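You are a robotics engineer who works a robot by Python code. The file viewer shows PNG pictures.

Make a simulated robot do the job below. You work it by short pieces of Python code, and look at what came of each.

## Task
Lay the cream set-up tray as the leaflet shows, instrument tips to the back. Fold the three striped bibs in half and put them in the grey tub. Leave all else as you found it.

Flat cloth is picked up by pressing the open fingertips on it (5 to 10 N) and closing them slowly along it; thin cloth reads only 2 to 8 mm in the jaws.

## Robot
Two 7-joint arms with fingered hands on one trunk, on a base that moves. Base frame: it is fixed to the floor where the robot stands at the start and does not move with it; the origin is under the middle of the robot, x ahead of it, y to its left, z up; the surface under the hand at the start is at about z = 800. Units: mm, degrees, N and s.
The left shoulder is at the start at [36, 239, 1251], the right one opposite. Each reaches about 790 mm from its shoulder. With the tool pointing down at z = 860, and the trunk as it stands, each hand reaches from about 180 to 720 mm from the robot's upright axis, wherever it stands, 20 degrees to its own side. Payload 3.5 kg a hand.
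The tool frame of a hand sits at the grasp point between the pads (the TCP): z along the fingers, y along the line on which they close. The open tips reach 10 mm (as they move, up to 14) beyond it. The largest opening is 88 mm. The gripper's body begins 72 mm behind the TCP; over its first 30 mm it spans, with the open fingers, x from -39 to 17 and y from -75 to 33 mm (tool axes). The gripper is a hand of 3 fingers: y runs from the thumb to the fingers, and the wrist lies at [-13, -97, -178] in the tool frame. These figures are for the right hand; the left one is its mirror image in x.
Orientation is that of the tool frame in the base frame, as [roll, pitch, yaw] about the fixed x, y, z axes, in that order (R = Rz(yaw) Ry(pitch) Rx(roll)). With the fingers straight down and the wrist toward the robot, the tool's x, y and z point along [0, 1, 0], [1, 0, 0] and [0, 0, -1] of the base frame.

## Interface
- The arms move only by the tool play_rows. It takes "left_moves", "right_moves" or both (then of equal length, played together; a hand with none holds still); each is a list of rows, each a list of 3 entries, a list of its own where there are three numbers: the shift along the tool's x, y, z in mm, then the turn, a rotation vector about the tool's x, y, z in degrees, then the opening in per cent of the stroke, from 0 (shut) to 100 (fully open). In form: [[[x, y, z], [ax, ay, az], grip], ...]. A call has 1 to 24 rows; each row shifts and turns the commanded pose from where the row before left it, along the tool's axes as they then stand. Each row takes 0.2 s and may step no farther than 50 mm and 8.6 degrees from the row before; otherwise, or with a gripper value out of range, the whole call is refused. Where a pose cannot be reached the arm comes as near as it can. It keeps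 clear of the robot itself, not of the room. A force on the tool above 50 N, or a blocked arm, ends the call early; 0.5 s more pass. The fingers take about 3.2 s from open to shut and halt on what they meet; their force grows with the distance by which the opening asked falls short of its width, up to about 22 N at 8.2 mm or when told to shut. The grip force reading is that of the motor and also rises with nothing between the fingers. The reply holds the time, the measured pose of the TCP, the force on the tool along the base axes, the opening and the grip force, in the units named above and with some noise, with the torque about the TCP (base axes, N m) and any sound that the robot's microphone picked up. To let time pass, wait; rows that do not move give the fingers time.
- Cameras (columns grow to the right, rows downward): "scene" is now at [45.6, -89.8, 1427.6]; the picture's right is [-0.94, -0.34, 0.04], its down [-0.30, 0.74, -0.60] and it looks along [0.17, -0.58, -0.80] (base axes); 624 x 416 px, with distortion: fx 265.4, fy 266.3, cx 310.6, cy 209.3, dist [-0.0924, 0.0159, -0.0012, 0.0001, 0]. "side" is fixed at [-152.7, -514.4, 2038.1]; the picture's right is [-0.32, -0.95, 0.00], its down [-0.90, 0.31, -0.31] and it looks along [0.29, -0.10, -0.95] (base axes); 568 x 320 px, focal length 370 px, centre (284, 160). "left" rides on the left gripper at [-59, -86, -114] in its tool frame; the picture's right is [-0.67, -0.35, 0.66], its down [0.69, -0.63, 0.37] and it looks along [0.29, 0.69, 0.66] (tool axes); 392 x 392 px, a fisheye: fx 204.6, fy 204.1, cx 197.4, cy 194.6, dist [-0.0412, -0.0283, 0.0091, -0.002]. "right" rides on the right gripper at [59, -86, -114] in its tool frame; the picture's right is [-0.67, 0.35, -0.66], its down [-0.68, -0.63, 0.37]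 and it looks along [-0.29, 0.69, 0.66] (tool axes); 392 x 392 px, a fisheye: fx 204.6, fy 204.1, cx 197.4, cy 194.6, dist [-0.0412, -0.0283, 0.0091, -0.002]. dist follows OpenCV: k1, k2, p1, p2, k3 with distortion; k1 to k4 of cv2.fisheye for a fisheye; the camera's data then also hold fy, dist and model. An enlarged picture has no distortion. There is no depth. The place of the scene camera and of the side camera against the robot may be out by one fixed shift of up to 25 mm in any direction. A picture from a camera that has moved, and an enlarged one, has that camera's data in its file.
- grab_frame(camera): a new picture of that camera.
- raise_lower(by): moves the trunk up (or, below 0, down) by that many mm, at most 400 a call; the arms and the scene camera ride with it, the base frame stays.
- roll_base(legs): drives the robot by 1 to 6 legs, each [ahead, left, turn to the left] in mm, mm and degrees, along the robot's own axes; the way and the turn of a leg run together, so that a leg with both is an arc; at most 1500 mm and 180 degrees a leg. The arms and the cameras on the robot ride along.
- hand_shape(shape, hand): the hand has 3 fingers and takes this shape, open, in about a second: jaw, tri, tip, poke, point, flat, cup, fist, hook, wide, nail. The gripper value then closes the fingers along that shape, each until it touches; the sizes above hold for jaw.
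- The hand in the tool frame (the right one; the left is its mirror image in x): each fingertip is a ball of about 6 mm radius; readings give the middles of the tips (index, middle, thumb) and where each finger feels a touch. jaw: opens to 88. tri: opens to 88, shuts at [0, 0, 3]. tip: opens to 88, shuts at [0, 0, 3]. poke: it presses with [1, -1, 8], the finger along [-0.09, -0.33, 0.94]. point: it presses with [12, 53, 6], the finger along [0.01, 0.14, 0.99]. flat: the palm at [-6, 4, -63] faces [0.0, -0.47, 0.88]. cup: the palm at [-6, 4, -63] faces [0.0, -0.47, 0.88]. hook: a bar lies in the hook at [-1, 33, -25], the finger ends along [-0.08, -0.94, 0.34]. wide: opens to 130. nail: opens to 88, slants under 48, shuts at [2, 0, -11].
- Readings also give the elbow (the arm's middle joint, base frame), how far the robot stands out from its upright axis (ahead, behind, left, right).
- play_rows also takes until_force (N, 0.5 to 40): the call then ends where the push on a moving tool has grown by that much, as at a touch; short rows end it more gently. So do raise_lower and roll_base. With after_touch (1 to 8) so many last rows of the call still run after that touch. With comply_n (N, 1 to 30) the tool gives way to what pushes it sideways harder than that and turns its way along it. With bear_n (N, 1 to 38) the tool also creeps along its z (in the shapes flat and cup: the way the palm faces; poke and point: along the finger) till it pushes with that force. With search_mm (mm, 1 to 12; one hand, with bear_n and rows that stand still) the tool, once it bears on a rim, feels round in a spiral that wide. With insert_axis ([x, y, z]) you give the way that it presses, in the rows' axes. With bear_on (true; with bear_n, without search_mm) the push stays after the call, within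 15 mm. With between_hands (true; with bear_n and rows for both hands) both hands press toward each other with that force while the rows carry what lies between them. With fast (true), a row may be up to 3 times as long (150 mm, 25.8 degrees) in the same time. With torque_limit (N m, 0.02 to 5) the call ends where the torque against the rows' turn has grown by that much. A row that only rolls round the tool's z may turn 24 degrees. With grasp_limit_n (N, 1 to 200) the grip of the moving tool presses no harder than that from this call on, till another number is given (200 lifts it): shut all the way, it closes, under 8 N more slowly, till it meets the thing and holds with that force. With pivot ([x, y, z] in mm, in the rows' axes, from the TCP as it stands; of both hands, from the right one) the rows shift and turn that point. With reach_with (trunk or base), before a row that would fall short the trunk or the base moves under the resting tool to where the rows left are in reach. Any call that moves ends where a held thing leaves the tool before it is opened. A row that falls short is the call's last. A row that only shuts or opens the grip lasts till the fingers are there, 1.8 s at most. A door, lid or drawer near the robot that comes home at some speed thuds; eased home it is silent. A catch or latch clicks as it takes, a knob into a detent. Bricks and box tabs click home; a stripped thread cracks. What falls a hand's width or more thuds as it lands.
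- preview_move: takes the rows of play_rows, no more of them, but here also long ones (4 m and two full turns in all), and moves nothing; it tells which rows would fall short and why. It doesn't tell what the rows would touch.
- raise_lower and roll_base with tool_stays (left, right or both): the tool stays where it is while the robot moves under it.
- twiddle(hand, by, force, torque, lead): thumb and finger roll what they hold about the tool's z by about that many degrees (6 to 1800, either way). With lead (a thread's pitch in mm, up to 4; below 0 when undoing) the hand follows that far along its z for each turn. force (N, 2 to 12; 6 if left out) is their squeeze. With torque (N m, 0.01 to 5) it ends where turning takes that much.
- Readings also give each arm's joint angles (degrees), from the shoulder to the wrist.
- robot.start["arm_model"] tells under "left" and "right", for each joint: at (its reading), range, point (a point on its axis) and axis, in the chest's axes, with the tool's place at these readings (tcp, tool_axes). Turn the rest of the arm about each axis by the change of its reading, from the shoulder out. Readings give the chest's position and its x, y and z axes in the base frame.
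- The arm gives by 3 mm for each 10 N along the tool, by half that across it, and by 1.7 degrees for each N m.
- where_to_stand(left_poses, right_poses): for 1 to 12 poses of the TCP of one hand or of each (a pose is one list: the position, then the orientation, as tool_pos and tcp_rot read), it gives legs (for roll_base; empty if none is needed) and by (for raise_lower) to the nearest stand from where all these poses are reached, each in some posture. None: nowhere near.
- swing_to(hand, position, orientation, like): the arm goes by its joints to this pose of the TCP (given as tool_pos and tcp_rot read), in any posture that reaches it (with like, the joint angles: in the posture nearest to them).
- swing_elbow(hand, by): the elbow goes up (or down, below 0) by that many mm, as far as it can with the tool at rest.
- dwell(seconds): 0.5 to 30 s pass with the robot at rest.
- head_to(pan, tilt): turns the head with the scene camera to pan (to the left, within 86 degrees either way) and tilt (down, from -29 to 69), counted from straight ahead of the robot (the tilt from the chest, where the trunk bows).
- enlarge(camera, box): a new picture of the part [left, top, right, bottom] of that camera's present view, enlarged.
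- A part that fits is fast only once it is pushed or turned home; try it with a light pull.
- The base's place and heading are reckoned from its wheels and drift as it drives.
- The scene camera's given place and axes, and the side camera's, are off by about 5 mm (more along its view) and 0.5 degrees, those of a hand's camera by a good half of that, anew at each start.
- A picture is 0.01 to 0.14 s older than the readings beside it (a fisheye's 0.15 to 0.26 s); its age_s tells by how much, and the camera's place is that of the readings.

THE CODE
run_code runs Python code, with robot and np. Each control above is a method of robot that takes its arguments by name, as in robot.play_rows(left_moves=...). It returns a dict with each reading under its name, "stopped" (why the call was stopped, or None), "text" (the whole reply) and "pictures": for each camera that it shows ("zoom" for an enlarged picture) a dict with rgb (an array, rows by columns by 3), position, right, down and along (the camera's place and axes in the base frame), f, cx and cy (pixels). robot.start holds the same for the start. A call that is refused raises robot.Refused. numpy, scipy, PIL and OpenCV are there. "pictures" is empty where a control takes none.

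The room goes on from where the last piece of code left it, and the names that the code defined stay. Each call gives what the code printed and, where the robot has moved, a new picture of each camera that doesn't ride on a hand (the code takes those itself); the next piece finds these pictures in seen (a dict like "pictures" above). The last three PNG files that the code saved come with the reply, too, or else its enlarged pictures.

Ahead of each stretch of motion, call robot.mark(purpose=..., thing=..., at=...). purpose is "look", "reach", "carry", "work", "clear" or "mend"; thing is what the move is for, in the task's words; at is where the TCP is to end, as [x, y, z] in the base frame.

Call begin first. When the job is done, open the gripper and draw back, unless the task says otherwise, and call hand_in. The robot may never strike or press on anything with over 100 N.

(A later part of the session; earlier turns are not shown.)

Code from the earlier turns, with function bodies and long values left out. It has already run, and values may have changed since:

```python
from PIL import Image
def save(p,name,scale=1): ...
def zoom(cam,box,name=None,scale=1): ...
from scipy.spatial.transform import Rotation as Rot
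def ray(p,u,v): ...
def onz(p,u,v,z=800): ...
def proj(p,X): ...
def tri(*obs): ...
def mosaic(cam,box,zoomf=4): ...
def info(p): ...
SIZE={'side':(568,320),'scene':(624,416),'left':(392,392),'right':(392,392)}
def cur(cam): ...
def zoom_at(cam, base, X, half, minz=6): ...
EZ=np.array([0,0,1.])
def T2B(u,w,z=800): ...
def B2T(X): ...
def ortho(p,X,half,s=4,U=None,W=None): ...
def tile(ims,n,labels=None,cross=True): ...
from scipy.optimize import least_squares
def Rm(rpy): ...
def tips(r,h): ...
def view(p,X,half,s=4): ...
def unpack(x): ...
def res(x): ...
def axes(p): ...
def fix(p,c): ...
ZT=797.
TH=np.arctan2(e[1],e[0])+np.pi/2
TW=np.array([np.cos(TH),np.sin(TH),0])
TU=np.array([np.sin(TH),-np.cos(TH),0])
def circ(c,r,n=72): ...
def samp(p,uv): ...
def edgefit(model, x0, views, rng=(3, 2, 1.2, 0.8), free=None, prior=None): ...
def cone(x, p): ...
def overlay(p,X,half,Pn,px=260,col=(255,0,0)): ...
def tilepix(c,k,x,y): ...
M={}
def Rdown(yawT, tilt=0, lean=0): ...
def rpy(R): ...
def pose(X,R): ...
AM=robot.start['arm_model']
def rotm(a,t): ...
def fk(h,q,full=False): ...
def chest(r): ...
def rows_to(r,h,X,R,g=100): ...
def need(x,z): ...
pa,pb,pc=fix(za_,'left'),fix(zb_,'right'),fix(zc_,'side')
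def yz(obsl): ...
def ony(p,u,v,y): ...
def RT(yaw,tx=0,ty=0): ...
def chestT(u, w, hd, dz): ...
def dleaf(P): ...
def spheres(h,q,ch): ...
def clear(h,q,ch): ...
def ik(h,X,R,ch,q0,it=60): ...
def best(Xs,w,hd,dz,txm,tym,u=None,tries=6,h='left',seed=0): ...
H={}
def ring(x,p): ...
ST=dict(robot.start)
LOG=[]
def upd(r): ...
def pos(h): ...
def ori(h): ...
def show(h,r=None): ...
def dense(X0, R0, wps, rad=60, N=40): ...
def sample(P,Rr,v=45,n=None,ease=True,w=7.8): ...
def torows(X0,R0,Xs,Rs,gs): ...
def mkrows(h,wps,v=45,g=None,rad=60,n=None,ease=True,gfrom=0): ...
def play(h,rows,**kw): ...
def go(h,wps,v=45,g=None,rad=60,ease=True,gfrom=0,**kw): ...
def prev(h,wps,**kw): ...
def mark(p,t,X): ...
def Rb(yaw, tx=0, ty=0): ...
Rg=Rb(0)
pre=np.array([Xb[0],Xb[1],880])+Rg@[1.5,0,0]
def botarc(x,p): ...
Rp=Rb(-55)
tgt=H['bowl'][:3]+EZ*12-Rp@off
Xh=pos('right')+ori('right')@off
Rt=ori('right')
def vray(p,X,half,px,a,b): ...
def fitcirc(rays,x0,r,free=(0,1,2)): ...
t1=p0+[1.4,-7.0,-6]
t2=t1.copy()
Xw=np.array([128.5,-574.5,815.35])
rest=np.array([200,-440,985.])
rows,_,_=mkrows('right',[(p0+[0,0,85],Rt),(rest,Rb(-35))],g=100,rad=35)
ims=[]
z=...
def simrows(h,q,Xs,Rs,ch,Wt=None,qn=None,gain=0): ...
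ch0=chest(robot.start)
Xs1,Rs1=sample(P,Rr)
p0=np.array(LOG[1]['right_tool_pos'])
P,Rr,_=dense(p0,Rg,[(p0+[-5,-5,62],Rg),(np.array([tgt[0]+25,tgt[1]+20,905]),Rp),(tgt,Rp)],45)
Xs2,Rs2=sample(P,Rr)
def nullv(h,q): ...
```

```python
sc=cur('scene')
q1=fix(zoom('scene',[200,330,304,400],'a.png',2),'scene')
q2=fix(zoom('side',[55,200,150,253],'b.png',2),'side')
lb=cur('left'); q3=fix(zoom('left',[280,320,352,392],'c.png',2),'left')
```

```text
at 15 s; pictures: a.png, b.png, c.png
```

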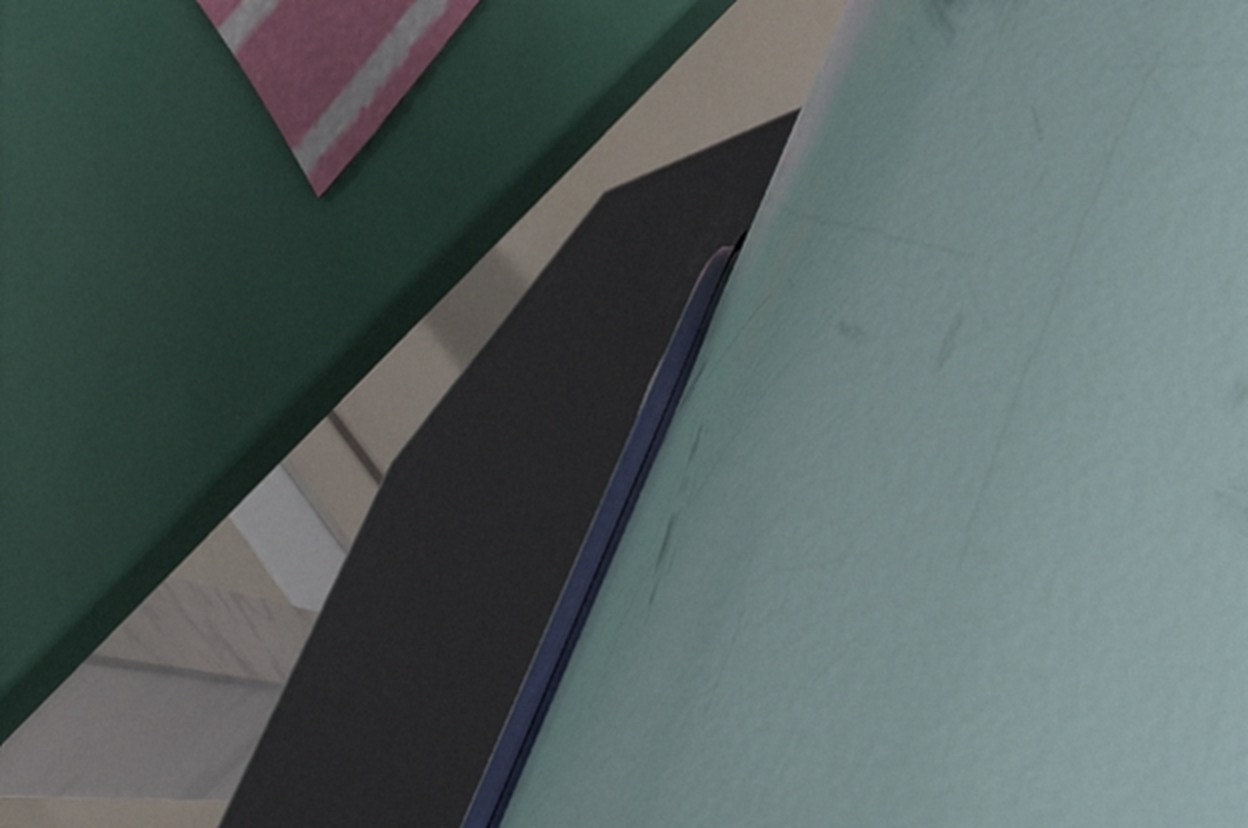

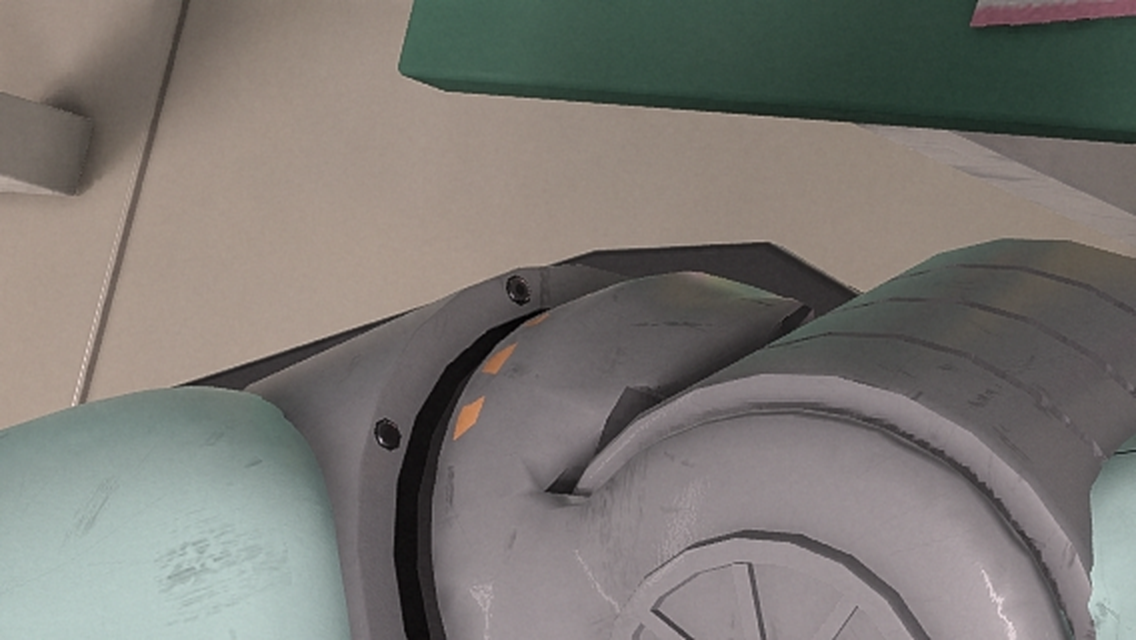

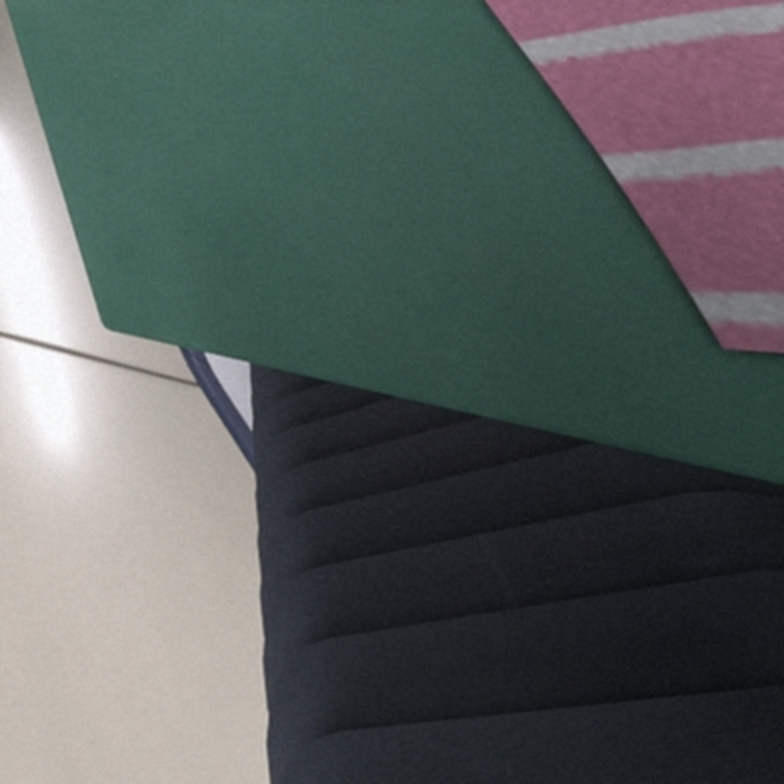

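```python
v1=tri((q1,392/2,463/2),(q2,595/2,252/2)); v2=tri((q1,604/2,192/2),(q2,770/2,242/2)); print(v1,v2)
zt_=(v1[0][2]+v2[0][2])/2
print('side edge',onz(pc,322/2,255/2,zt_),onz(pc,398/2,635/2,zt_), onz(q2,860/2,292/2,zt_),onz(q1,400,54,zt_))
for u,v in [(252,365),(270,780)]:
    o,d=ray(q3,u/2,v/2); n=np.cross(d,EZ); n/=np.linalg.norm(n); print(n,n@(o-[-2.6,-1.1,0]))
```

```text
(array([166.6 , -80.16, 984.97]), [0.3, 0.3]) (array([ 155.63, -119.64,  984.12]), [0.2, 0.2])
side edge [ -16.9  -163.64  984.54] [-134.17 -161.63  984.54] [ 136.77 -137.68  984.54] [ 134.05 -139.33  984.54]
[ 0.7   0.71 -0.  ] 191.40602880196738
[ 0.71  0.7  -0.  ] 194.3087598578704
at 15 s; pictures: none, as the robot has not moved
```

```python
def leg(p0,p1):
    # p=(u,w,hd) in table axes -> arc leg
    a=np.radians(p0[2]+90); d=np.array(p1[:2],float)-p0[:2]; x=np.array([np.cos(a)*d[0]+np.sin(a)*d[1],-np.sin(a)*d[0]+np.cos(a)*d[1]])
    t=np.radians(p1[2]-p0[2])
    if abs(t)>1e-4:
        V=np.array([[np.sin(t),-(1-np.cos(t))],[1-np.cos(t),np.sin(t)]])/t; x=np.linalg.solve(V,x)
    return [float(x[0]),float(x[1]),float(np.degrees(t))]
def robT():
    x,y,hh=ST['robot x, y, heading']; t=B2T([x,y,0]); return np.array([t[0],t[1],hh-np.degrees(TH)])
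pA=robT(); legs=[leg(pA,(262,-258,-7)),leg(np.array((262,-258,-7.)),(259,-201,-75))]; print(pA,legs)
mark('reach','pink cup',M['cup'][:3]+EZ*60)
r=upd(robot.roll_base(legs=legs)); print(r['text']); print(robT())
```

```text
[ 154.36 -251.34   23.07] [[-21.884965211146913, -106.87710945722816, -30.066707853336162], [43.56228385273582, 42.08640165665735, -68.0]]
clock: 20.2
left_tool_pos: [-80.1, -553.0, 1010.5]
left_tcp_rot: [-179.9, -0.2, -7.4]
left_force: [-0.5, 1.3, 0.1]
left_wrist_torque: [-0.18, -0.04, 0.12]
left_finger_gap: 87.7
left_grip_force: 0.0
left_shape: jaw
left_fingertips: [[-5.1, 49.2, 1.8], [8.8, 50.5, 3.1], [0.1, -49.4, 1.2]]
left_joint angles: [38.0, -6.4, -32.4, 105.0, 41.6, -138.0, 92.0]
left_elbow: [145.0, -349.0, 1014.0]
right_tool_pos: [-493.5, -236.0, 967.8]
right_tcp_rot: [-179.8, 0.2, -47.9]
right_force: [-0.4, 0.3, -0.3]
right_wrist_torque: [-0.04, 0.01, -0.05]
right_finger_gap: 87.0
right_grip_force: 0.0
right_shape: jaw
right_fingertips: [[4.7, 47.7, 3.1], [-8.5, 49.4, 3.2], [-0.1, -49.8, 0.5]]
right_joint angles: [-66.7, 63.3, 33.4, 144.0, 46.1, -69.1, 93.3]
right_elbow: [-454.0, 109.0, 1240.0]
trunk travel left (down, up): [-323.0, 131.0]
robot x, y, heading: [8.5, -116.7, -97.5]
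stands out: [510.0, 260.0, 310.0, 560.0]
chest position: [4.6, -103.2, 1248.2]
chest axes: [[-0.1285, -0.9905, -0.0481], [0.9917, -0.1288, 0.0016], [-0.0078, -0.0474, 0.9988]]
head pan, tilt: [-70.2, 52.1]
[ 256.27 -195.66  -74.33]
at 20 s; pictures: scene, side
```

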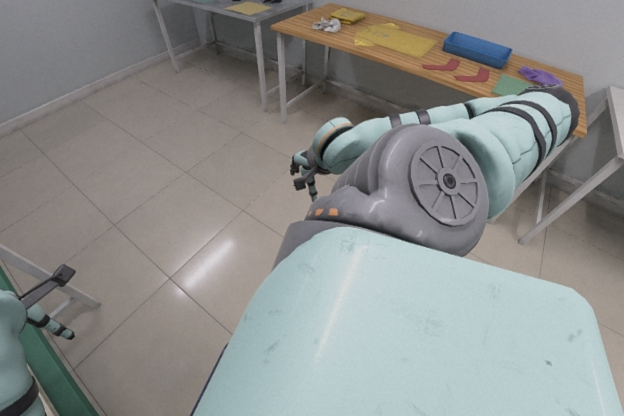

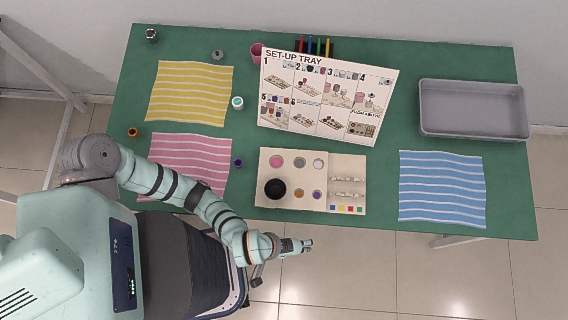

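```python
mark('look','pink cup',pos('left'))
r=upd(robot.head_to(pan=38,tilt=48)); print(r['pictures'].keys(), ST['head pan, tilt'])
sc=cur('scene'); print(info(sc))
def nice(p): return p
LM={}  # world landmarks
zs_=fix(zoom('side',[250,140,375,222]),'side')
print(len(P) if isinstance(P,dict) else '')
```

```text
dict_keys([]) [38.0, 47.9]
{'position': array([  50.5, -215.9, 1432.5]), 'right': array([-0.86, -0.51, -0.03]), 'down': array([-0.37,  0.67, -0.64]), 'along': array([ 0.35, -0.54, -0.77]), 'f': 265.4, 'cx': 310.6, 'cy': 209.3, 'fy': 266.3, 'dist': array([-0.09,  0.02, -0.  ,  0.  ,  0.  ]), 'model': 'radial', 'age_s': 0.028}
at 22 s; pictures: scene, side, 368_zoom.png
```

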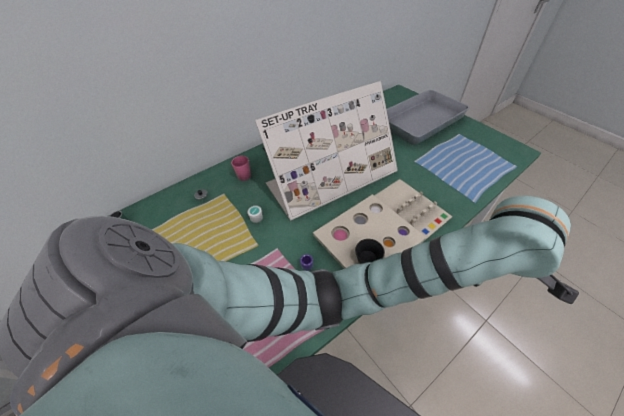

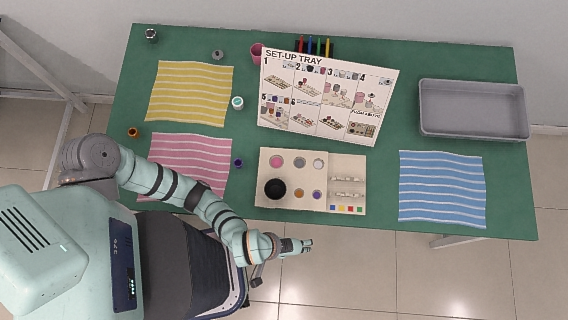

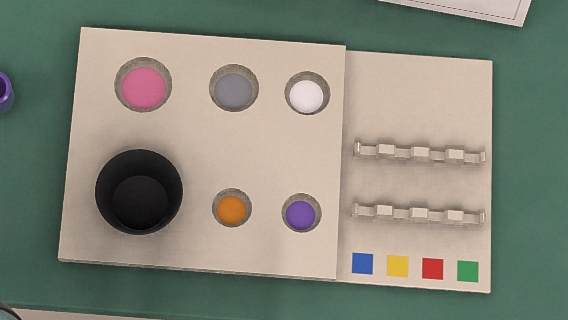

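```python
# landmarks: rings in the world frame (centre, radius)
LM={'h_'+k:H[k].copy() for k in ('cup','pot','jar','orange','purple')}
for k in ('cup','pot','jar','orange','purple'): LM['r_'+k]=np.r_[M[k][:2],M[k][2]+M[k][3],M[k][5]]
DR=np.zeros(3)   # drift: world = Rz(DR[2])*(told-piv)+piv+DR[:2]
def piv(): return np.array(PIV)
PIV=np.r_[ST['robot x, y, heading'][:2],0]
def RD(D=None): D=DR if D is None else D; return Rot.from_euler('z',D[2],degrees=True).as_matrix()
def toW(X,D=None): D=DR if D is None else D; return (np.array(X,float)-PIV)@RD(D).T+PIV+np.r_[D[:2],0]
def toO(X): return (np.array(X,float)-PIV-np.r_[DR[:2],0])@RD()+PIV
def fixW(p,c):
    q=fix(p,c)
    if c!='side':
        q['position']=toW(q['position'])
        for k in('right','down','along'): q[k]=RD()@q[k]
    return q
def zoomW(c,X,half,b=None):
    b=cur(c) if b is None else b
    Xo=np.array(X,float) if c=='side' else toO(X)
    raw=zoom_at(c,b,Xo,half); q=fixW(raw,c); q['raw']={k:v for k,v in raw.items() if k!='rgb'}; return q
def visible(c,b,X,m=8):
    q=fixW(b,c); uv=proj(q,X)[0]; W_,H_=SIZE[c]; d=X-q['position']; ca=d@q['along']/np.linalg.norm(d)
    return ca>.5 and m<uv[0]<W_-m and m<uv[1]<H_-m
def coarse(model,x0,p,R=10,st=1.):
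    best_=None; Pn,Tn,ok=model(x0,p); uv=proj(p,Pn); t=proj(p,Pn+Tn*.1)-uv; t/=np.linalg.norm(t,axis=1)[:,None]; n=np.stack([-t[:,1],t[:,0]],1)
    g=np.arange(-R,R+.1,st); S_=np.zeros((len(g),len(g)))
    for i,a in enumerate(g):
        for j,b in enumerate(g):
            q=proj(p,Pn+[a,b,0])[ok]; S_[i,j]=np.minimum(np.linalg.norm(samp(p,q+n[ok]*1.5)-samp(p,q-n[ok]*1.5),axis=-1),2.0).mean()
    i,j=np.unravel_index(S_.argmax(),S_.shape); x=np.array(x0,float); x[:2]+=[g[i],g[j]]; return x,S_.max()
def seeLM(c,keys=None,R=10,px=230,name='a.png'):
    b=cur(c); out={}; ims=[]; labs=[]
    for k in (keys or LM):
        L=LM[k]
        if not visible(c,b,L[:3]): continue
        z=zoomW(c,L[:3],(L[3]+R+4,L[3]+R+4,4),b); x,sc_=coarse(ring,L,z,R); x,e_=edgefit(ring,x,[z],rng=(1.2,.7),free=[0,1])
        out[k]=(z,x); print(c,k,(x-L)[:2],round(sc_,2),round(e_,2))
        ims.append(overlay(z,L[:3],L[3]+R+4,circ(x[:3],x[3],36)[0],px)); labs.append(k)
    if ims and name: tile(ims,5,labs,False).save(name)
    return out
o1=seeLM('scene',R=22); o2=seeLM('left',R=10,name='b.png'); save(cur('left'),'c.png',2)
```

```text
scene h_cup [ 3.06 -1.22] 2.0 0.08
scene h_pot [ 3.45 -1.25] 2.0 0.05
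scene h_jar [ 3.78 -1.4 ] 1.67 0.06
scene h_orange [ 2.8  -2.05] 2.0 0.05
scene h_purple [ 2.9  -2.32] 2.0 0.05
scene r_cup [3.34 1.17] 1.94 0.09
scene r_pot [2.38 2.46] 1.18 0.07
scene r_jar [3.16 0.58] 1.92 0.04
scene r_orange [ 9.82 -7.6 ] 0.4 0.26
scene r_purple [ 2.45 -0.7 ] 1.97 0.04
left h_cup [ 4.33 -2.07] 2.0 0.09
left h_pot [ 4.12 -1.44] 2.0 0.1
left h_jar [ 4.49 -0.97] 1.71 0.1
left h_orange [ 4.65 -2.48] 1.87 0.13
left h_purple [10.13  7.03] 0.58 0.14
left r_cup [3.39 1.12] 1.17 0.07
left r_jar [3.38 0.45] 1.94 0.13
left r_purple [ 5.37 -1.67] 1.96 0.07
at 22 s; pictures: a.png, b.png, c.png
```

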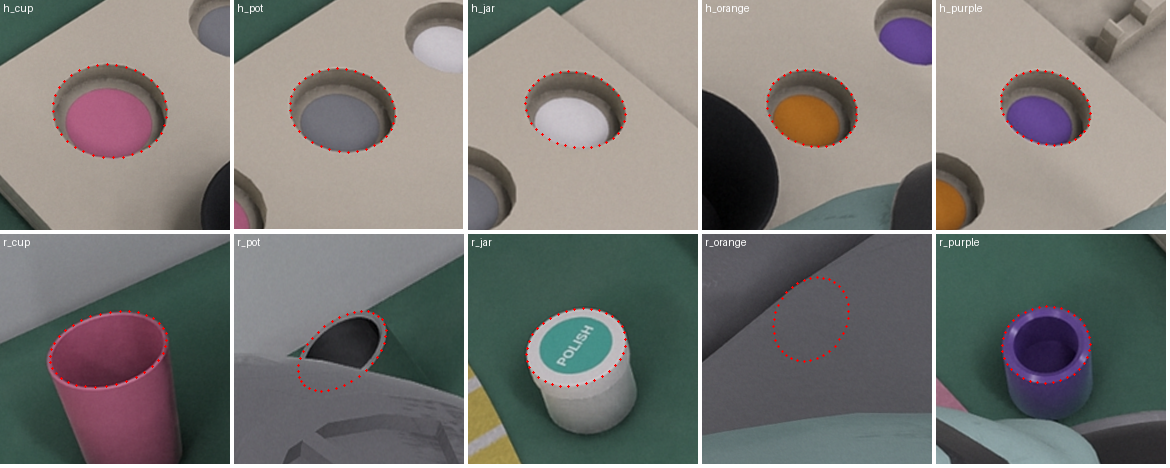

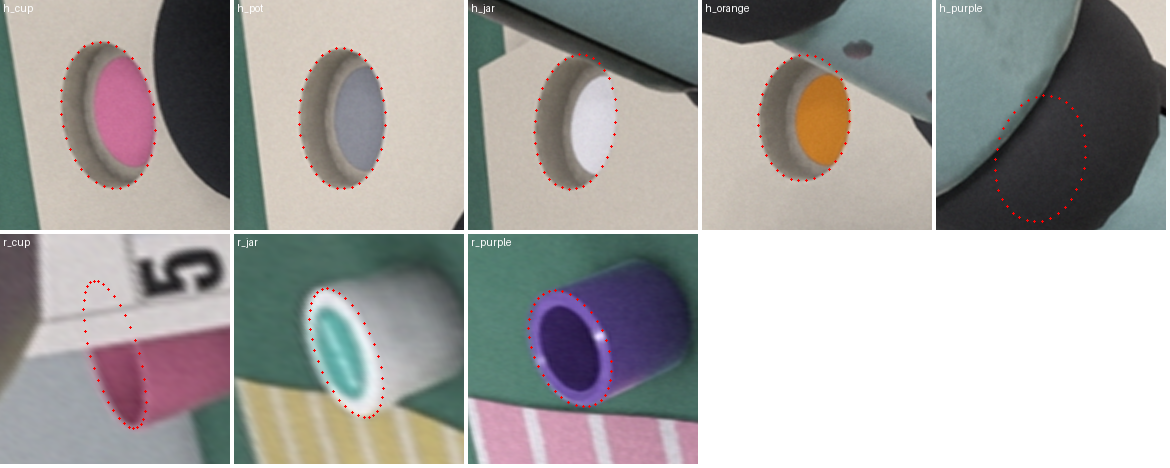

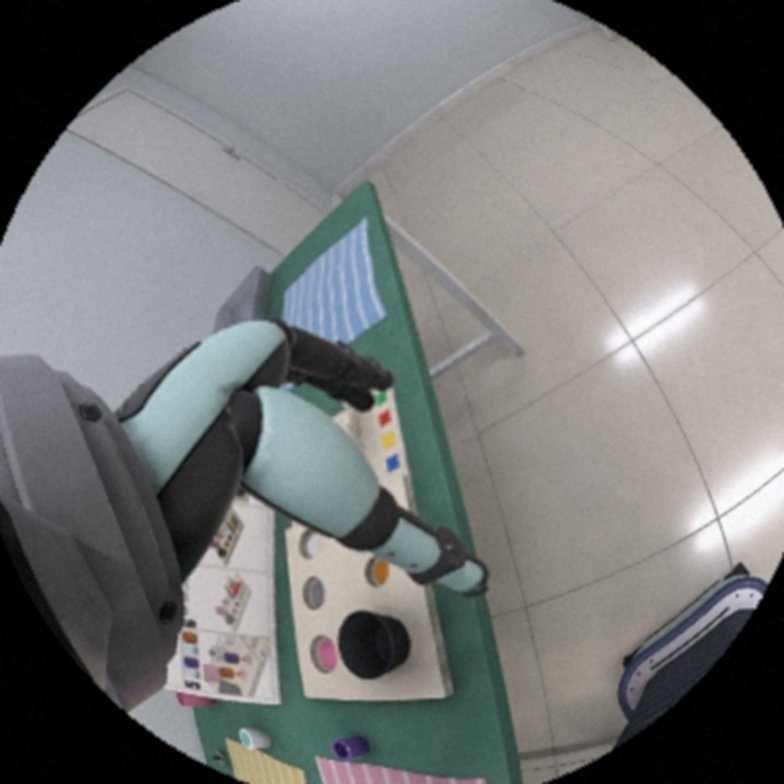

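```python
def fitD(pairs,wts=None,prior=None):
    # pairs: (apparent world pos under the present DR, true pos)
    A=np.array([toO(a) for a,_ in pairs]); Bw=np.array([b for _,b in pairs]); w=np.ones(len(A)) if wts is None else np.array(wts)
    def f(D):
        r=((toW(A,D)-Bw)[:,:2]*w[:,None]).ravel()
        return r if prior is None else np.r_[r,(D[2]-DR[2])*prior]
    s=least_squares(f,DR); return s.x,((toW(A,s.x)-Bw)[:,:2])
prs=[(x[:3],LM[k][:3]) for k,(z,x) in o1.items() if k!='r_orange']+[(x[:3],LM[k][:3]) for k,(z,x) in o2.items() if k!='h_purple']
DR,e_=fitD(prs); print(DR,np.abs(e_).max())
def robW():
    x,y,hh=ST['robot x, y, heading']; t=B2T(toW([x,y,0])); return np.array([t[0],t[1],hh+DR[2]-np.degrees(TH)])
print(robW())
BT=np.stack([TU,TW,EZ],1)   # table axes -> world
def O_(u,w,z): return toO(T2B(u,w,z))
def OR(yaw,tx=0,ty=0): return RD().T@BT@RT(yaw,tx,ty)
def T_(X): return B2T(toW(X))
def chT(ch): return T_(ch[0]),BT.T@RD()@ch[1]
def check(h,q,Xs,Rs,ch=None,every=1,quiet=False):
    ch=chest(ST) if ch is None else ch
    Q=simrows(h,q,Xs,Rs,ch); cT=chT(ch); lim=AM[h]['lim']; out=[]
    for i,q in enumerate(Q):
        Pp,rad,X,R=spheres(h,q,cT); on=(Pp[:,1]+rad>0)
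        dl=(dleaf(Pp)-rad).min(); dz=(Pp[:,2]-rad-ZT)[:15][on[:15]].min() if on[:15].any() else 999
        err=np.linalg.norm(X-T_(Xs[i])); ml=np.minimum(q-lim[:,0],lim[:,1]-q)
        out.append((dl,dz,ml.min(),err))
        if not quiet and (i%every==0 or i==len(Q)-1): print(i,'tcp',X.round(),'q',q.round(),'elb',Pp[6].round(),'leaf %.0f low %.0f lim %.0f err %.1f'%out[-1])
    out=np.array(out); print('   min leaf %.0f, arm over table %.0f, joint margin %.0f, err %.1f'%(out[:,0].min(),out[:,1].min(),out[:,2].min(),out[:,3].max()))
    return Q
def simpath(h,q,X0,R0,wps,ch=None,every=100,rad=60,v=45):
    Pp,Rr,_=dense(X0,R0,wps,rad); Xs,Rs=sample(Pp,Rr,v); return check(h,q,Xs,Rs,ch,every)[-1],Xs[-1],Rs[-1]
def chO(cT): return toO(T2B(*cT[0])),RD().T@BT@cT[1]
for dz in (-110,):
    ch=chO(chestT(*robW(),dz)); print(chT(ch)[0],chT(chest(ST))[0])
    q,_=ik('left',pos('left')+EZ*dz,ori('left'),ch,ST['left_joint angles']); X=pos('left')+EZ*dz; R=ori('left')
    seq=[('cup',[(O_(560,130,960),OR(-55)),(O_(440,420,940),OR(-30)),(O_(525,606,910),OR(-25)),(O_(525,606,850),OR(-25))]),
     ('cupH',[(O_(515,600,920),OR(-25)),(O_(440,420,930),OR(-35)),(O_(520,220,920),OR(-55)),(O_(623,199,890),OR(-60)),(O_(623,199,858),OR(-60))]),
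     ('jar',[(O_(623,199,920),OR(-60)),(O_(480,300,900),OR(-40)),(O_(466,409,870),OR(-30)),(O_(466,409,822),OR(-30))]),
     ('jarH',[(O_(466,400,890),OR(-30)),(O_(540,250,930),OR(-50)),(O_(700,205,930),OR(-70)),(O_(769,202,860),OR(-70)),(O_(769,202,830),OR(-70))]),
     ('pot',[(O_(769,202,930),OR(-70)),(O_(450,300,930),OR(-35)),(O_(101,667,880),OR(12)),(O_(101,667,826),OR(12))]),
     ('potH',[(O_(110,660,890),OR(12)),(O_(450,300,930),OR(-35)),(O_(703,202,930),OR(-30)),(O_(703,202,834),OR(-30))]),
     ('orange',[(O_(703,202,930),OR(-30)),(O_(400,300,930),OR(-10)),(O_(111,267,870),OR(30)),(O_(111,267,818),OR(30))])]
    for n_,wps in seq:
        print(n_); q,X,R=simpath('left',q,X,R,wps,ch,every=6)
```

```text
[-0.93  2.39 -0.3 ] 2.485413029514973
[ 254.43 -197.45  -74.64]
[ 260.22 -195.86 1138.  ] [ 243.23 -206.41 1248.2 ]
cup
0 tcp [681. -93. 905.] q [  37.   -9.  -31.  111.   40. -145.   93.] elb [413.  13. 888.] leaf 305 low 39 lim 14 err 0.0
6 tcp [563. 126. 955.] q [  30.  -19.    9.  144.   50. -177.   75.] elb [388. -22. 880.] leaf 247 low 31 lim -13 err 0.0
12 tcp [463. 364. 944.] q [  32.   10.   53.  133.   68. -167.   63.] elb [370. 143. 877.] leaf 77 low 28 lim -3 err 0.0
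18 tcp [521. 597. 894.] q [ 31.  47.  37.  68.  41. -95.  40.] elb [314. 295. 972.] leaf 16 low 123 lim 66 err 0.0
20 tcp [525. 606. 850.] q [ 30.  46.  34.  60.  38. -84.  36.] elb [312. 293. 968.] leaf 42 low 119 lim 58 err 0.0
   min leaf 14, arm over table 19, joint margin -15, err 0.0
cupH
0 tcp [522. 604. 869.] q [ 31.  47.  36.  63.  40. -89.  38.] elb [312. 294. 970.] leaf 32 low 121 lim 61 err 0.0
6 tcp [454. 391. 928.] q [  19.   21.   48.  128.   73. -151.   62.] elb [288. 189. 870.] leaf 71 low 21 lim 13 err 0.0
12 tcp [600. 204. 894.] q [  20.   15.    8.  130.   58. -140.   71.] elb [318. 146. 859.] leaf 147 low 10 lim 14 err 0.0
14 tcp [623. 199. 858.] q [  19.   19.    1.  123.   49. -124.   67.] elb [305. 160. 861.] leaf 131 low 12 lim 21 err 0.0
   min leaf 14, arm over table -1, joint margin -7, err 0.0
jar
0 tcp [623. 199. 877.] q [  21.   17.    3.  125.   53. -131.   69.] elb [319. 156. 863.] leaf 141 low 14 lim 19 err 0.0
6 tcp [472. 359. 884.] q [   7.   22.   34.  130.   60. -133.   67.] elb [231. 180. 861.] leaf 54 low 12 lim 14 err 0.0
9 tcp [466. 409. 822.] q [   2.   25.   33.  117.   47. -108.   58.] elb [200. 184. 866.] leaf 58 low 17 lim 27 err 0.0
   min leaf 54, arm over table 2, joint margin 6, err 0.0
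jarH
0 tcp [466. 406. 842.] q [   4.   25.   34.  119.   50. -114.   60.] elb [208. 188. 867.] leaf 59 low 18 lim 25 err 0.0
6 tcp [599. 233. 930.] q [  27.   16.   15.  129.   70. -153.   78.] elb [349. 157. 873.] leaf 139 low 24 lim 11 err 0.0
12 tcp [769. 202. 830.] q [ 39.  22.  -7.  87.  42. -96.  50.] elb [402. 180. 913.] leaf 102 low 64 lim 45 err 0.0
   min leaf 47, arm over table 9, joint margin 3, err 0.0
pot
0 tcp [769. 202. 850.] q [  40.   22.   -6.   89.   45. -100.   51.] elb [408. 181. 918.] leaf 112 low 69 lim 45 err 0.0
6 tcp [572. 262. 930.] q [  26.   13.   21.  131.   68. -158.   80.] elb [345. 147. 868.] leaf 115 low 19 lim 6 err 0.0
12 tcp [353. 402. 916.] q [   9.   19.   60.  135.   74. -152.   67.] elb [233. 171. 857.] leaf 174 low 8 lim 9 err 0.0
18 tcp [169. 595. 890.] q [  -2.   40.   78.   89.   50. -107.   41.] elb [146. 249. 925.] leaf 306 low 76 lim 55 err 0.0
22 tcp [101. 667. 826.] q [ -5.  52.  76.  53.  38. -76.  31.] elb [134. 285. 974.] leaf 381 low 125 lim 51 err 0.0
   min leaf 105, arm over table 3, joint margin -17, err 0.0
potH
0 tcp [104. 665. 845.] q [ -5.  52.  77.  57.  39. -81.  33.] elb [133. 285. 974.] leaf 382 low 125 lim 55 err 0.0
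6 tcp [265. 495. 908.] q [   5.   27.   73.  117.   61. -132.   51.] elb [198. 207. 879.] leaf 229 low 30 lim 27 err 0.0
12 tcp [448. 310. 928.] q [  27.    1.   49.  144.   76. -179.   75.] elb [354.  95. 858.] leaf 113 low 9 lim -15 err 0.0
18 tcp [685. 209. 919.] q [  39.   13.   -1.  108.   49. -154.  108.] elb [414. 142. 903.] leaf 141 low 54 lim 10 err 0.0
21 tcp [703. 202. 834.] q [  35.   22.  -15.   99.   43. -130.  109.] elb [384. 179. 901.] leaf 103 low 52 lim 34 err 0.0
   min leaf 103, arm over table 4, joint margin -15, err 0.0
orange
0 tcp [703. 202. 854.] q [  36.   21.  -13.  101.   45. -135.  109.] elb [392. 174. 903.] leaf 113 low 54 lim 29 err 0.0
6 tcp [505. 266. 930.] q [  27.   -1.   24.  139.   54. -180.  101.] elb [363.  76. 859.] leaf 118 low 10 lim -16 err 0.0
12 tcp [248. 283. 898.] q [  -1.   -5.   64.  162.   68. -169.   94.] elb [207.  40. 833.] leaf 290 low -16 lim -18 err 0.0
17 tcp [111. 267. 818.] q [ -33.  -21.   65.  150.   39. -105.   72.] elb [ 98. -88. 898.] leaf 355 low 78 lim -6 err 0.0
   min leaf 113, arm over table -16, joint margin -19, err 0.0
at 22 s; pictures: none, as the robot has not moved
```

```python
def swivel(h,q,X,R,ch,step=4,n=90):
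    out=[np.array(q,float)]; lim=AM[h]['lim']
    for sg in (1,-1):
        qq=np.array(q,float); v=nullv(h,qq)*sg; lst=[]
        for i in range(n):
            v2=nullv(h,qq); v=v2*np.sign(v2@v); qq=simrows(h,qq+v*step,[X],[R],ch)[0]
            if (qq<lim[:,0]).any() or (qq>lim[:,1]).any(): break
            lst.append(qq)
        out=out+lst if sg>0 else lst[::-1]+out
    return np.array(out)
def summ(h,q,X0,R0,wps,ch,rad=60):
    Pp,Rr,_=dense(X0,R0,wps,rad); Xs,Rs=sample(Pp,Rr); Q=simrows(h,q,Xs,Rs,ch); cT=chT(ch); lim=AM[h]['lim']; o=[]
    for qq in Q:
        Pp,rad_,X,R=spheres(h,qq,cT); o.append(((dleaf(Pp)-rad_).min(),(Pp[:15,2]-rad_[:15]-ZT).min(),np.minimum(qq-lim[:,0],lim[:,1]-qq).min()))
    return Q[-1],Xs[-1],Rs[-1],np.array(o).min(0),np.abs(np.diff(np.r_[[q],Q],axis=0)).max(),Pp[6]
dz=-80; ch=chest(ST); cT=chestT(*robW(),dz); cT=(cT[0]+[0,-5,0],cT[1]); ch=chO(cT)
seq=[('cup',[(O_(525,606,905),OR(-35)),(O_(525,606,850),OR(-35))]),
 ('cupH',[(O_(500,600,900),OR(-35)),(O_(420,430,915),OR(-45)),(O_(520,230,920),OR(-60)),(O_(623,199,890),OR(-65)),(O_(623,199,858),OR(-65))]),
 ('jar',[(O_(623,199,915),OR(-65)),(O_(490,300,900),OR(-55)),(O_(466,409,870),OR(-45)),(O_(466,409,822),OR(-45))]),
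 ('jarH',[(O_(466,400,890),OR(-45)),(O_(540,250,930),OR(-55)),(O_(700,205,930),OR(-70)),(O_(769,202,860),OR(-70)),(O_(769,202,830),OR(-70))]),
 ('pot',[(O_(769,202,915),OR(-70)),(O_(470,320,915),OR(-55)),(O_(101,667,880),OR(0)),(O_(101,667,826),OR(0))]),
 ('potH',[(O_(110,660,880),OR(0)),(O_(470,320,925),OR(-50)),(O_(703,202,930),OR(-30)),(O_(703,202,834),OR(-30))]),
 ('lid',[(O_(703,202,915),OR(-30)),(O_(470,320,915),OR(-45)),(O_(363,615,870),OR(-20)),(O_(363,615,815),OR(-20))]),
 ('lidH',[(O_(363,610,870),OR(-20)),(O_(470,320,915),OR(-45)),(O_(703,202,915),OR(-30)),(O_(703,202,860),OR(-30))]),
 ('purple',[(O_(703,202,915),OR(-30)),(O_(493,182,900),OR(-10)),(O_(493,182,818),OR(-10))]),
 ('purpleH',[(O_(493,182,900),OR(-10)),(O_(769,94,900),OR(-60)),(O_(769,94,826),OR(-60))]),
 ('orange',[(O_(769,94,900),OR(-60)),(O_(400,350,900),OR(-60)),(O_(111,267,870),OR(-60)),(O_(111,267,818),OR(-60))]),
 ('orangeH',[(O_(111,267,880),OR(-60)),(O_(400,350,900),OR(-60)),(O_(709,94,900),OR(-30)),(O_(709,94,826),OR(-30))])]
X0=O_(440,480,915); R0_=OR(-40)
q0,_=ik('left',X0,R0_,ch,[30,40,40,80,50,-100,50]); SW=swivel('left',q0,X0,R0_,ch)
for q in SW[::12]:
    Pp=spheres('left',q,cT)[0]; print('start',q.round(),'elb',Pp[6].round())
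    if Pp[6,2]<1000: continue
    X,R=X0,R0_
    for n_,wps in seq:
        q,X,R,m_,stp,el=summ('left',q,X,R,wps,ch); print('    ',n_,q.round(),m_.round(),round(stp),el.round())
```

```text
start [ 121.   54.  147.  104.  -46.  -43. -111.] elb [ 424.  249. 1321.]
     cup [ 87.  55. 163.  50. -84. -32. -55.] [ 29. 181. -16.] 20 [ 421.  291. 1177.]
     cupH [ 124.   19.  179.  119.   -3.  -44. -140.] [ 43. 189. -32.] 21 [ 525.   79. 1308.]
     jar [ 108.   52.  165.  109.  -20.  -50. -135.] [ 46. 153. -31.] 7 [ 447.  256. 1265.]
     jarH [ 112.   18.  185.   81.  -23.  -15. -137.] [ 45. 161. -38.] 10 [ 541.   96. 1248.]
     pot [ 36.  85. 200.  40. -83. -37. -50.] [ 79. 157. -53.] 39 [ 206.  343. 1135.]
     potH [ 118.   -4.  171.   94.   25.   -3. -134.] [ 85. 165. -50.] 45 [ 542.  -17. 1240.]
     lid [  75.   91.  215.   66.  -64.   -1. -135.] [ 73. 146. -68.] 24 [ 264.  344. 1206.]
     lidH [ 123.   -2.  171.   97.   26.   -2. -138.] [ 73. 166. -58.] 29 [ 537.  -18. 1263.]
     purple [ 120.   -2.  184.  131.   43.  -35. -115.] [126. 149. -37.] 9 [ 540.  -16. 1252.]
     purpleH [ 119.   -4.  182.   86.   16.  -10. -148.] [147. 157. -37.] 9 [ 540.  -25. 1242.]
     orange [ 118.  113.  125.  117.  -62.  -80. -167.] [ 93. 149. -39.] 9 [ 137.  315. 1244.]
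     orangeH [ 123.  -27.  167.   94.   48.   10. -143.] [100. 157. -37.] 15 [ 503. -124. 1207.]
start [104.  35. 134. 105. -34. -68. -84.] elb [ 497.  205. 1242.]
     cup [ 80.  44. 138.  51. -55. -48. -47.] [ 29. 181.   9.] 16 [ 446.  268. 1135.]
     cupH [ 120.   -6.  161.  119.  -13.  -55. -100.] [ 43. 189. -14.] 14 [ 539.  -26. 1246.]
     jar [ 98.  28. 149. 110. -15. -68. -99.] [ 46. 153. -14.] 7 [ 518.  181. 1193.]
     jarH [110.  -3. 158.  82. -42. -32. -82.] [ 45. 161. -12.] 10 [ 550.   10. 1203.]
     pot [ 37.  75. 168.  40. -52. -50. -43.] [ 79. 157. -21.] 16 [ 228.  339. 1101.]
     potH [118.  -6. 168.  94. -24.  -3. -84.] [ 85. 165. -25.] 19 [ 541.  -26. 1234.]
     lid [ 77.  53. 148.  66. -44. -47. -65.] [ 73. 146. -24.] 13 [ 407.  297. 1139.]
     lidH [122.  -4. 170.  97. -28.  -2. -83.] [ 73. 166. -24.] 13 [ 537.  -24. 1260.]
     purple [119. -25. 171. 131.   3. -27. -64.] [126. 149. -26.] 9 [ 511. -111. 1197.]
     purpleH [119. -13. 171.  86. -33. -12. -87.] [147. 157. -29.] 9 [ 533.  -61. 1221.]
     orange [  49.   79.  173.  121.  -24. -126. -139.] [ 93. 149. -29.] 13 [ 246.  344. 1132.]
     orangeH [124. -20. 175.  93. -15.   7. -85.] [100. 157. -32.] 14 [ 515. -101. 1229.]
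start [ 86.  21. 118. 106. -16. -91. -58.] elb [ 518.  173. 1136.]
     cup [ 69.  36. 113.  51. -29. -62. -32.] [ 29. 181.  30.] 16 [ 445.  252. 1081.]
     cupH [102. -30. 132. 120. -10. -74. -61.] [ 43. 189.  -7.] 14 [ 511. -101. 1130.]
     jar [ 82.   8. 129. 111.  -3. -86. -67.] [ 46. 153.  -7.] 7 [ 528.  114. 1087.]
     jarH [ 93. -21. 121.  83. -30. -55. -48.] [ 45. 161.  -2.] 10 [ 530.  -46. 1111.]
     pot [ 30.  64. 142.  40. -24. -62. -30.] [ 79. 157.   1.] 14 [ 230.  327. 1060.]
     potH [104. -29. 134.  95. -64. -32.  -4.] [ 85. 165.  -6.] 17 [ 515.  -98. 1140.]
     lid [ 63.  40. 125.  67. -23. -64. -43.] [ 73. 146.  -6.] 14 [ 417.  268. 1064.]
     lidH [109. -28. 137.  98. -66. -33.  -5.] [ 73. 166.  -5.] 17 [ 516. -101. 1162.]
     purple [108. -46. 150. 132. -28. -38. -13.] [126. 149. -23.] 9 [ 455. -171. 1118.]
     purpleH [106. -34. 136.  87. -49. -35. -31.] [147. 157. -23.] 10 [ 499. -123. 1138.]
     orange [  45.   65.  167.  122.    5. -152. -112.] [ 93. 149. -20.] 11 [ 280.  328. 1072.]
     orangeH [118. -37. 153.  94. -95. -22.  25.] [100. 157. -17.] 24 [ 484. -150. 1169.]
start [  67.   14.  100.  106.    6. -110.  -31.] elb [ 489.  160. 1035.]
     cup [ 56.  33.  89.  51.  -6. -72. -16.] [ 29. 181.  39.] 16 [ 418.  250. 1034.]
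     cupH [ 71. -39.  92. 121.  -2. -88. -34.] [ 43. 181. -16.] 14 [ 464. -110. 1030.]
     jar [ 60.  -3. 104. 111.  13. -99. -37.] [ 46. 134. -16.] 7 [478.  77. 983.]
     jarH [ 70. -25.  82.  83. -16. -71. -23.] [ 45. 144. -10.] 10 [ 495.  -43. 1025.]
     pot [ 20.  57. 119.  41.   2. -68. -15.] [ 79. 157.  -5.] 14 [ 209.  310. 1026.]
     potH [ 72. -37.  86.  96. -48. -60.  19.] [ 85. 164. -15.] 14 [ 471. -104. 1035.]
     lid [ 47.  32. 102.  67.  -1. -76. -20.] [ 73. 144. -15.] 12 [380. 248. 993.]
     lidH [ 75. -38.  87.  99. -48. -63.  18.] [ 73. 152. -15.] 12 [ 475. -108. 1047.]
     purple [ 64. -59.  96. 134. -36. -56.  16.] [126. 149. -36.] 9 [ 389. -186. 1038.]
     purpleH [ 72. -42.  83.  87. -37. -58.  -4.] [147. 157. -37.] 8 [ 459. -125. 1041.]
     orange [  43.   59.  165.  122.   43. -186.  -75.] [ 93. 149. -26.] 11 [ 290.  316. 1046.]
     orangeH [ 72. -51.  83.  95. -62. -57.  36.] [100. 157. -30.] 14 [ 429. -162. 1048.]
start [  46.   14.   81.  106.   29. -122.   -3.] elb [418. 166. 956.]
start [  24.   22.   60.  106.   52. -123.   25.] elb [307. 197. 915.]
start [   1.   42.   41.  105.   67. -106.   45.] elb [177. 252. 953.]
start [-19.  68.  27. 104.  73. -77.  58.] elb [ 104.  302. 1071.]
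     cup [ 25.  63.   0.  50.  66. -62.  32.] [ 29. 181.  45.] 15 [ 268.  321. 1049.]
     cupH [ 24.  57. -28. 120.  56. -93.  86.] [ 43. 158.   8.] 14 [ 274.  298. 1007.]
     jar [-17.  71.   3. 109.  54. -61.  72.] [ 46. 153.  13.] 13 [ 114.  307. 1073.]
     jarH [ 45.  42. -38.  82.  53. -77.  65.] [ 45. 159.  13.] 14 [ 395.  249. 1008.]
     pot [-26.  67.  32.  40.  83. -47.  23.] [ 79. 157.  12.] 20 [  81.  292. 1075.]
     potH [-71. 180.  35.  85.  88. -49. 143.] [ 85. 165. -33.] 30 [ 479.  159. 1245.]
     lid [ -7.  84. -16.  65.  76. -37.  58.] [ 73. 146. -31.] 29 [ 153.  332. 1123.]
     lidH [-70. 174.  41.  88.  88. -55. 141.] [ 73. 166. -27.] 30 [ 465.  180. 1256.]
     purple [-69. 171.  31. 126.  76. -72. 199.] [126. 149. -27.] 11 [ 453.  195. 1263.]
     purpleH [-77. 186.  47.  75.  76. -42. 120.] [147. 157. -39.] 13 [ 495.  133. 1211.]
     orange [-94.  52.  18. 122.  40.  11.  15.] [ 93. 149. -37.] 19 [ -65.  135. 1253.]
     orangeH [  50.   32.  -54.   95.   65. -129.  146.] [100. 148. -40.] 30 [432. 204. 997.]
start [-43.  94.  24. 102.  73. -47.  69.] elb [ 119.  322. 1202.]
     cup [ 27.  72. -21.  50.  78. -52.  36.] [ 29. 181.  28.] 29 [ 261.  333. 1082.]
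     cupH [-68. 155.  36. 113.  41. -42. 137.] [ 43. 189.  -8.] 26 [ 397.  251. 1278.]
     jar [-77. 126.  26. 104.  18. -30. 140.] [ 46. 153. -11.] 18 [ 255.  323. 1253.]
     jarH [-74. 183.  26.  69.  71. -10. 106.] [ 45. 161. -36.] 25 [ 486.  151. 1224.]
     pot [-28.  69.  25.  40.  89. -43.  23.] [ 79. 157. -39.] 23 [  80.  295. 1086.]
     potH [-73. 177.  40.  85.  86. -53. 143.] [ 85. 165. -30.] 19 [ 473.  173. 1238.]
     lid [ -9.  81.  -9.  65.  74. -41.  56.] [ 73. 146. -28.] 23 [ 148.  328. 1109.]
     lidH [-69. 176.  38.  88.  89. -53. 141.] [ 73. 166. -29.] 16 [ 468.  172. 1260.]
     purple [-67. 173.  29. 126.  75. -69. 200.] [126. 149. -28.] 11 [ 459.  184. 1267.]
     purpleH [-76. 187.  45.  75.  77. -40. 121.] [147. 157. -40.] 13 [ 497.  127. 1215.]
     orange [-95.  53.  18. 122.  45.  12.  10.] [ 93. 149. -39.] 20 [ -62.  139. 1256.]
     orangeH [  50.   32.  -53.   95.   65. -129.  146.] [100. 148. -40.] 26 [432. 204. 997.]
at 22 s; pictures: none, as the robot has not moved
```

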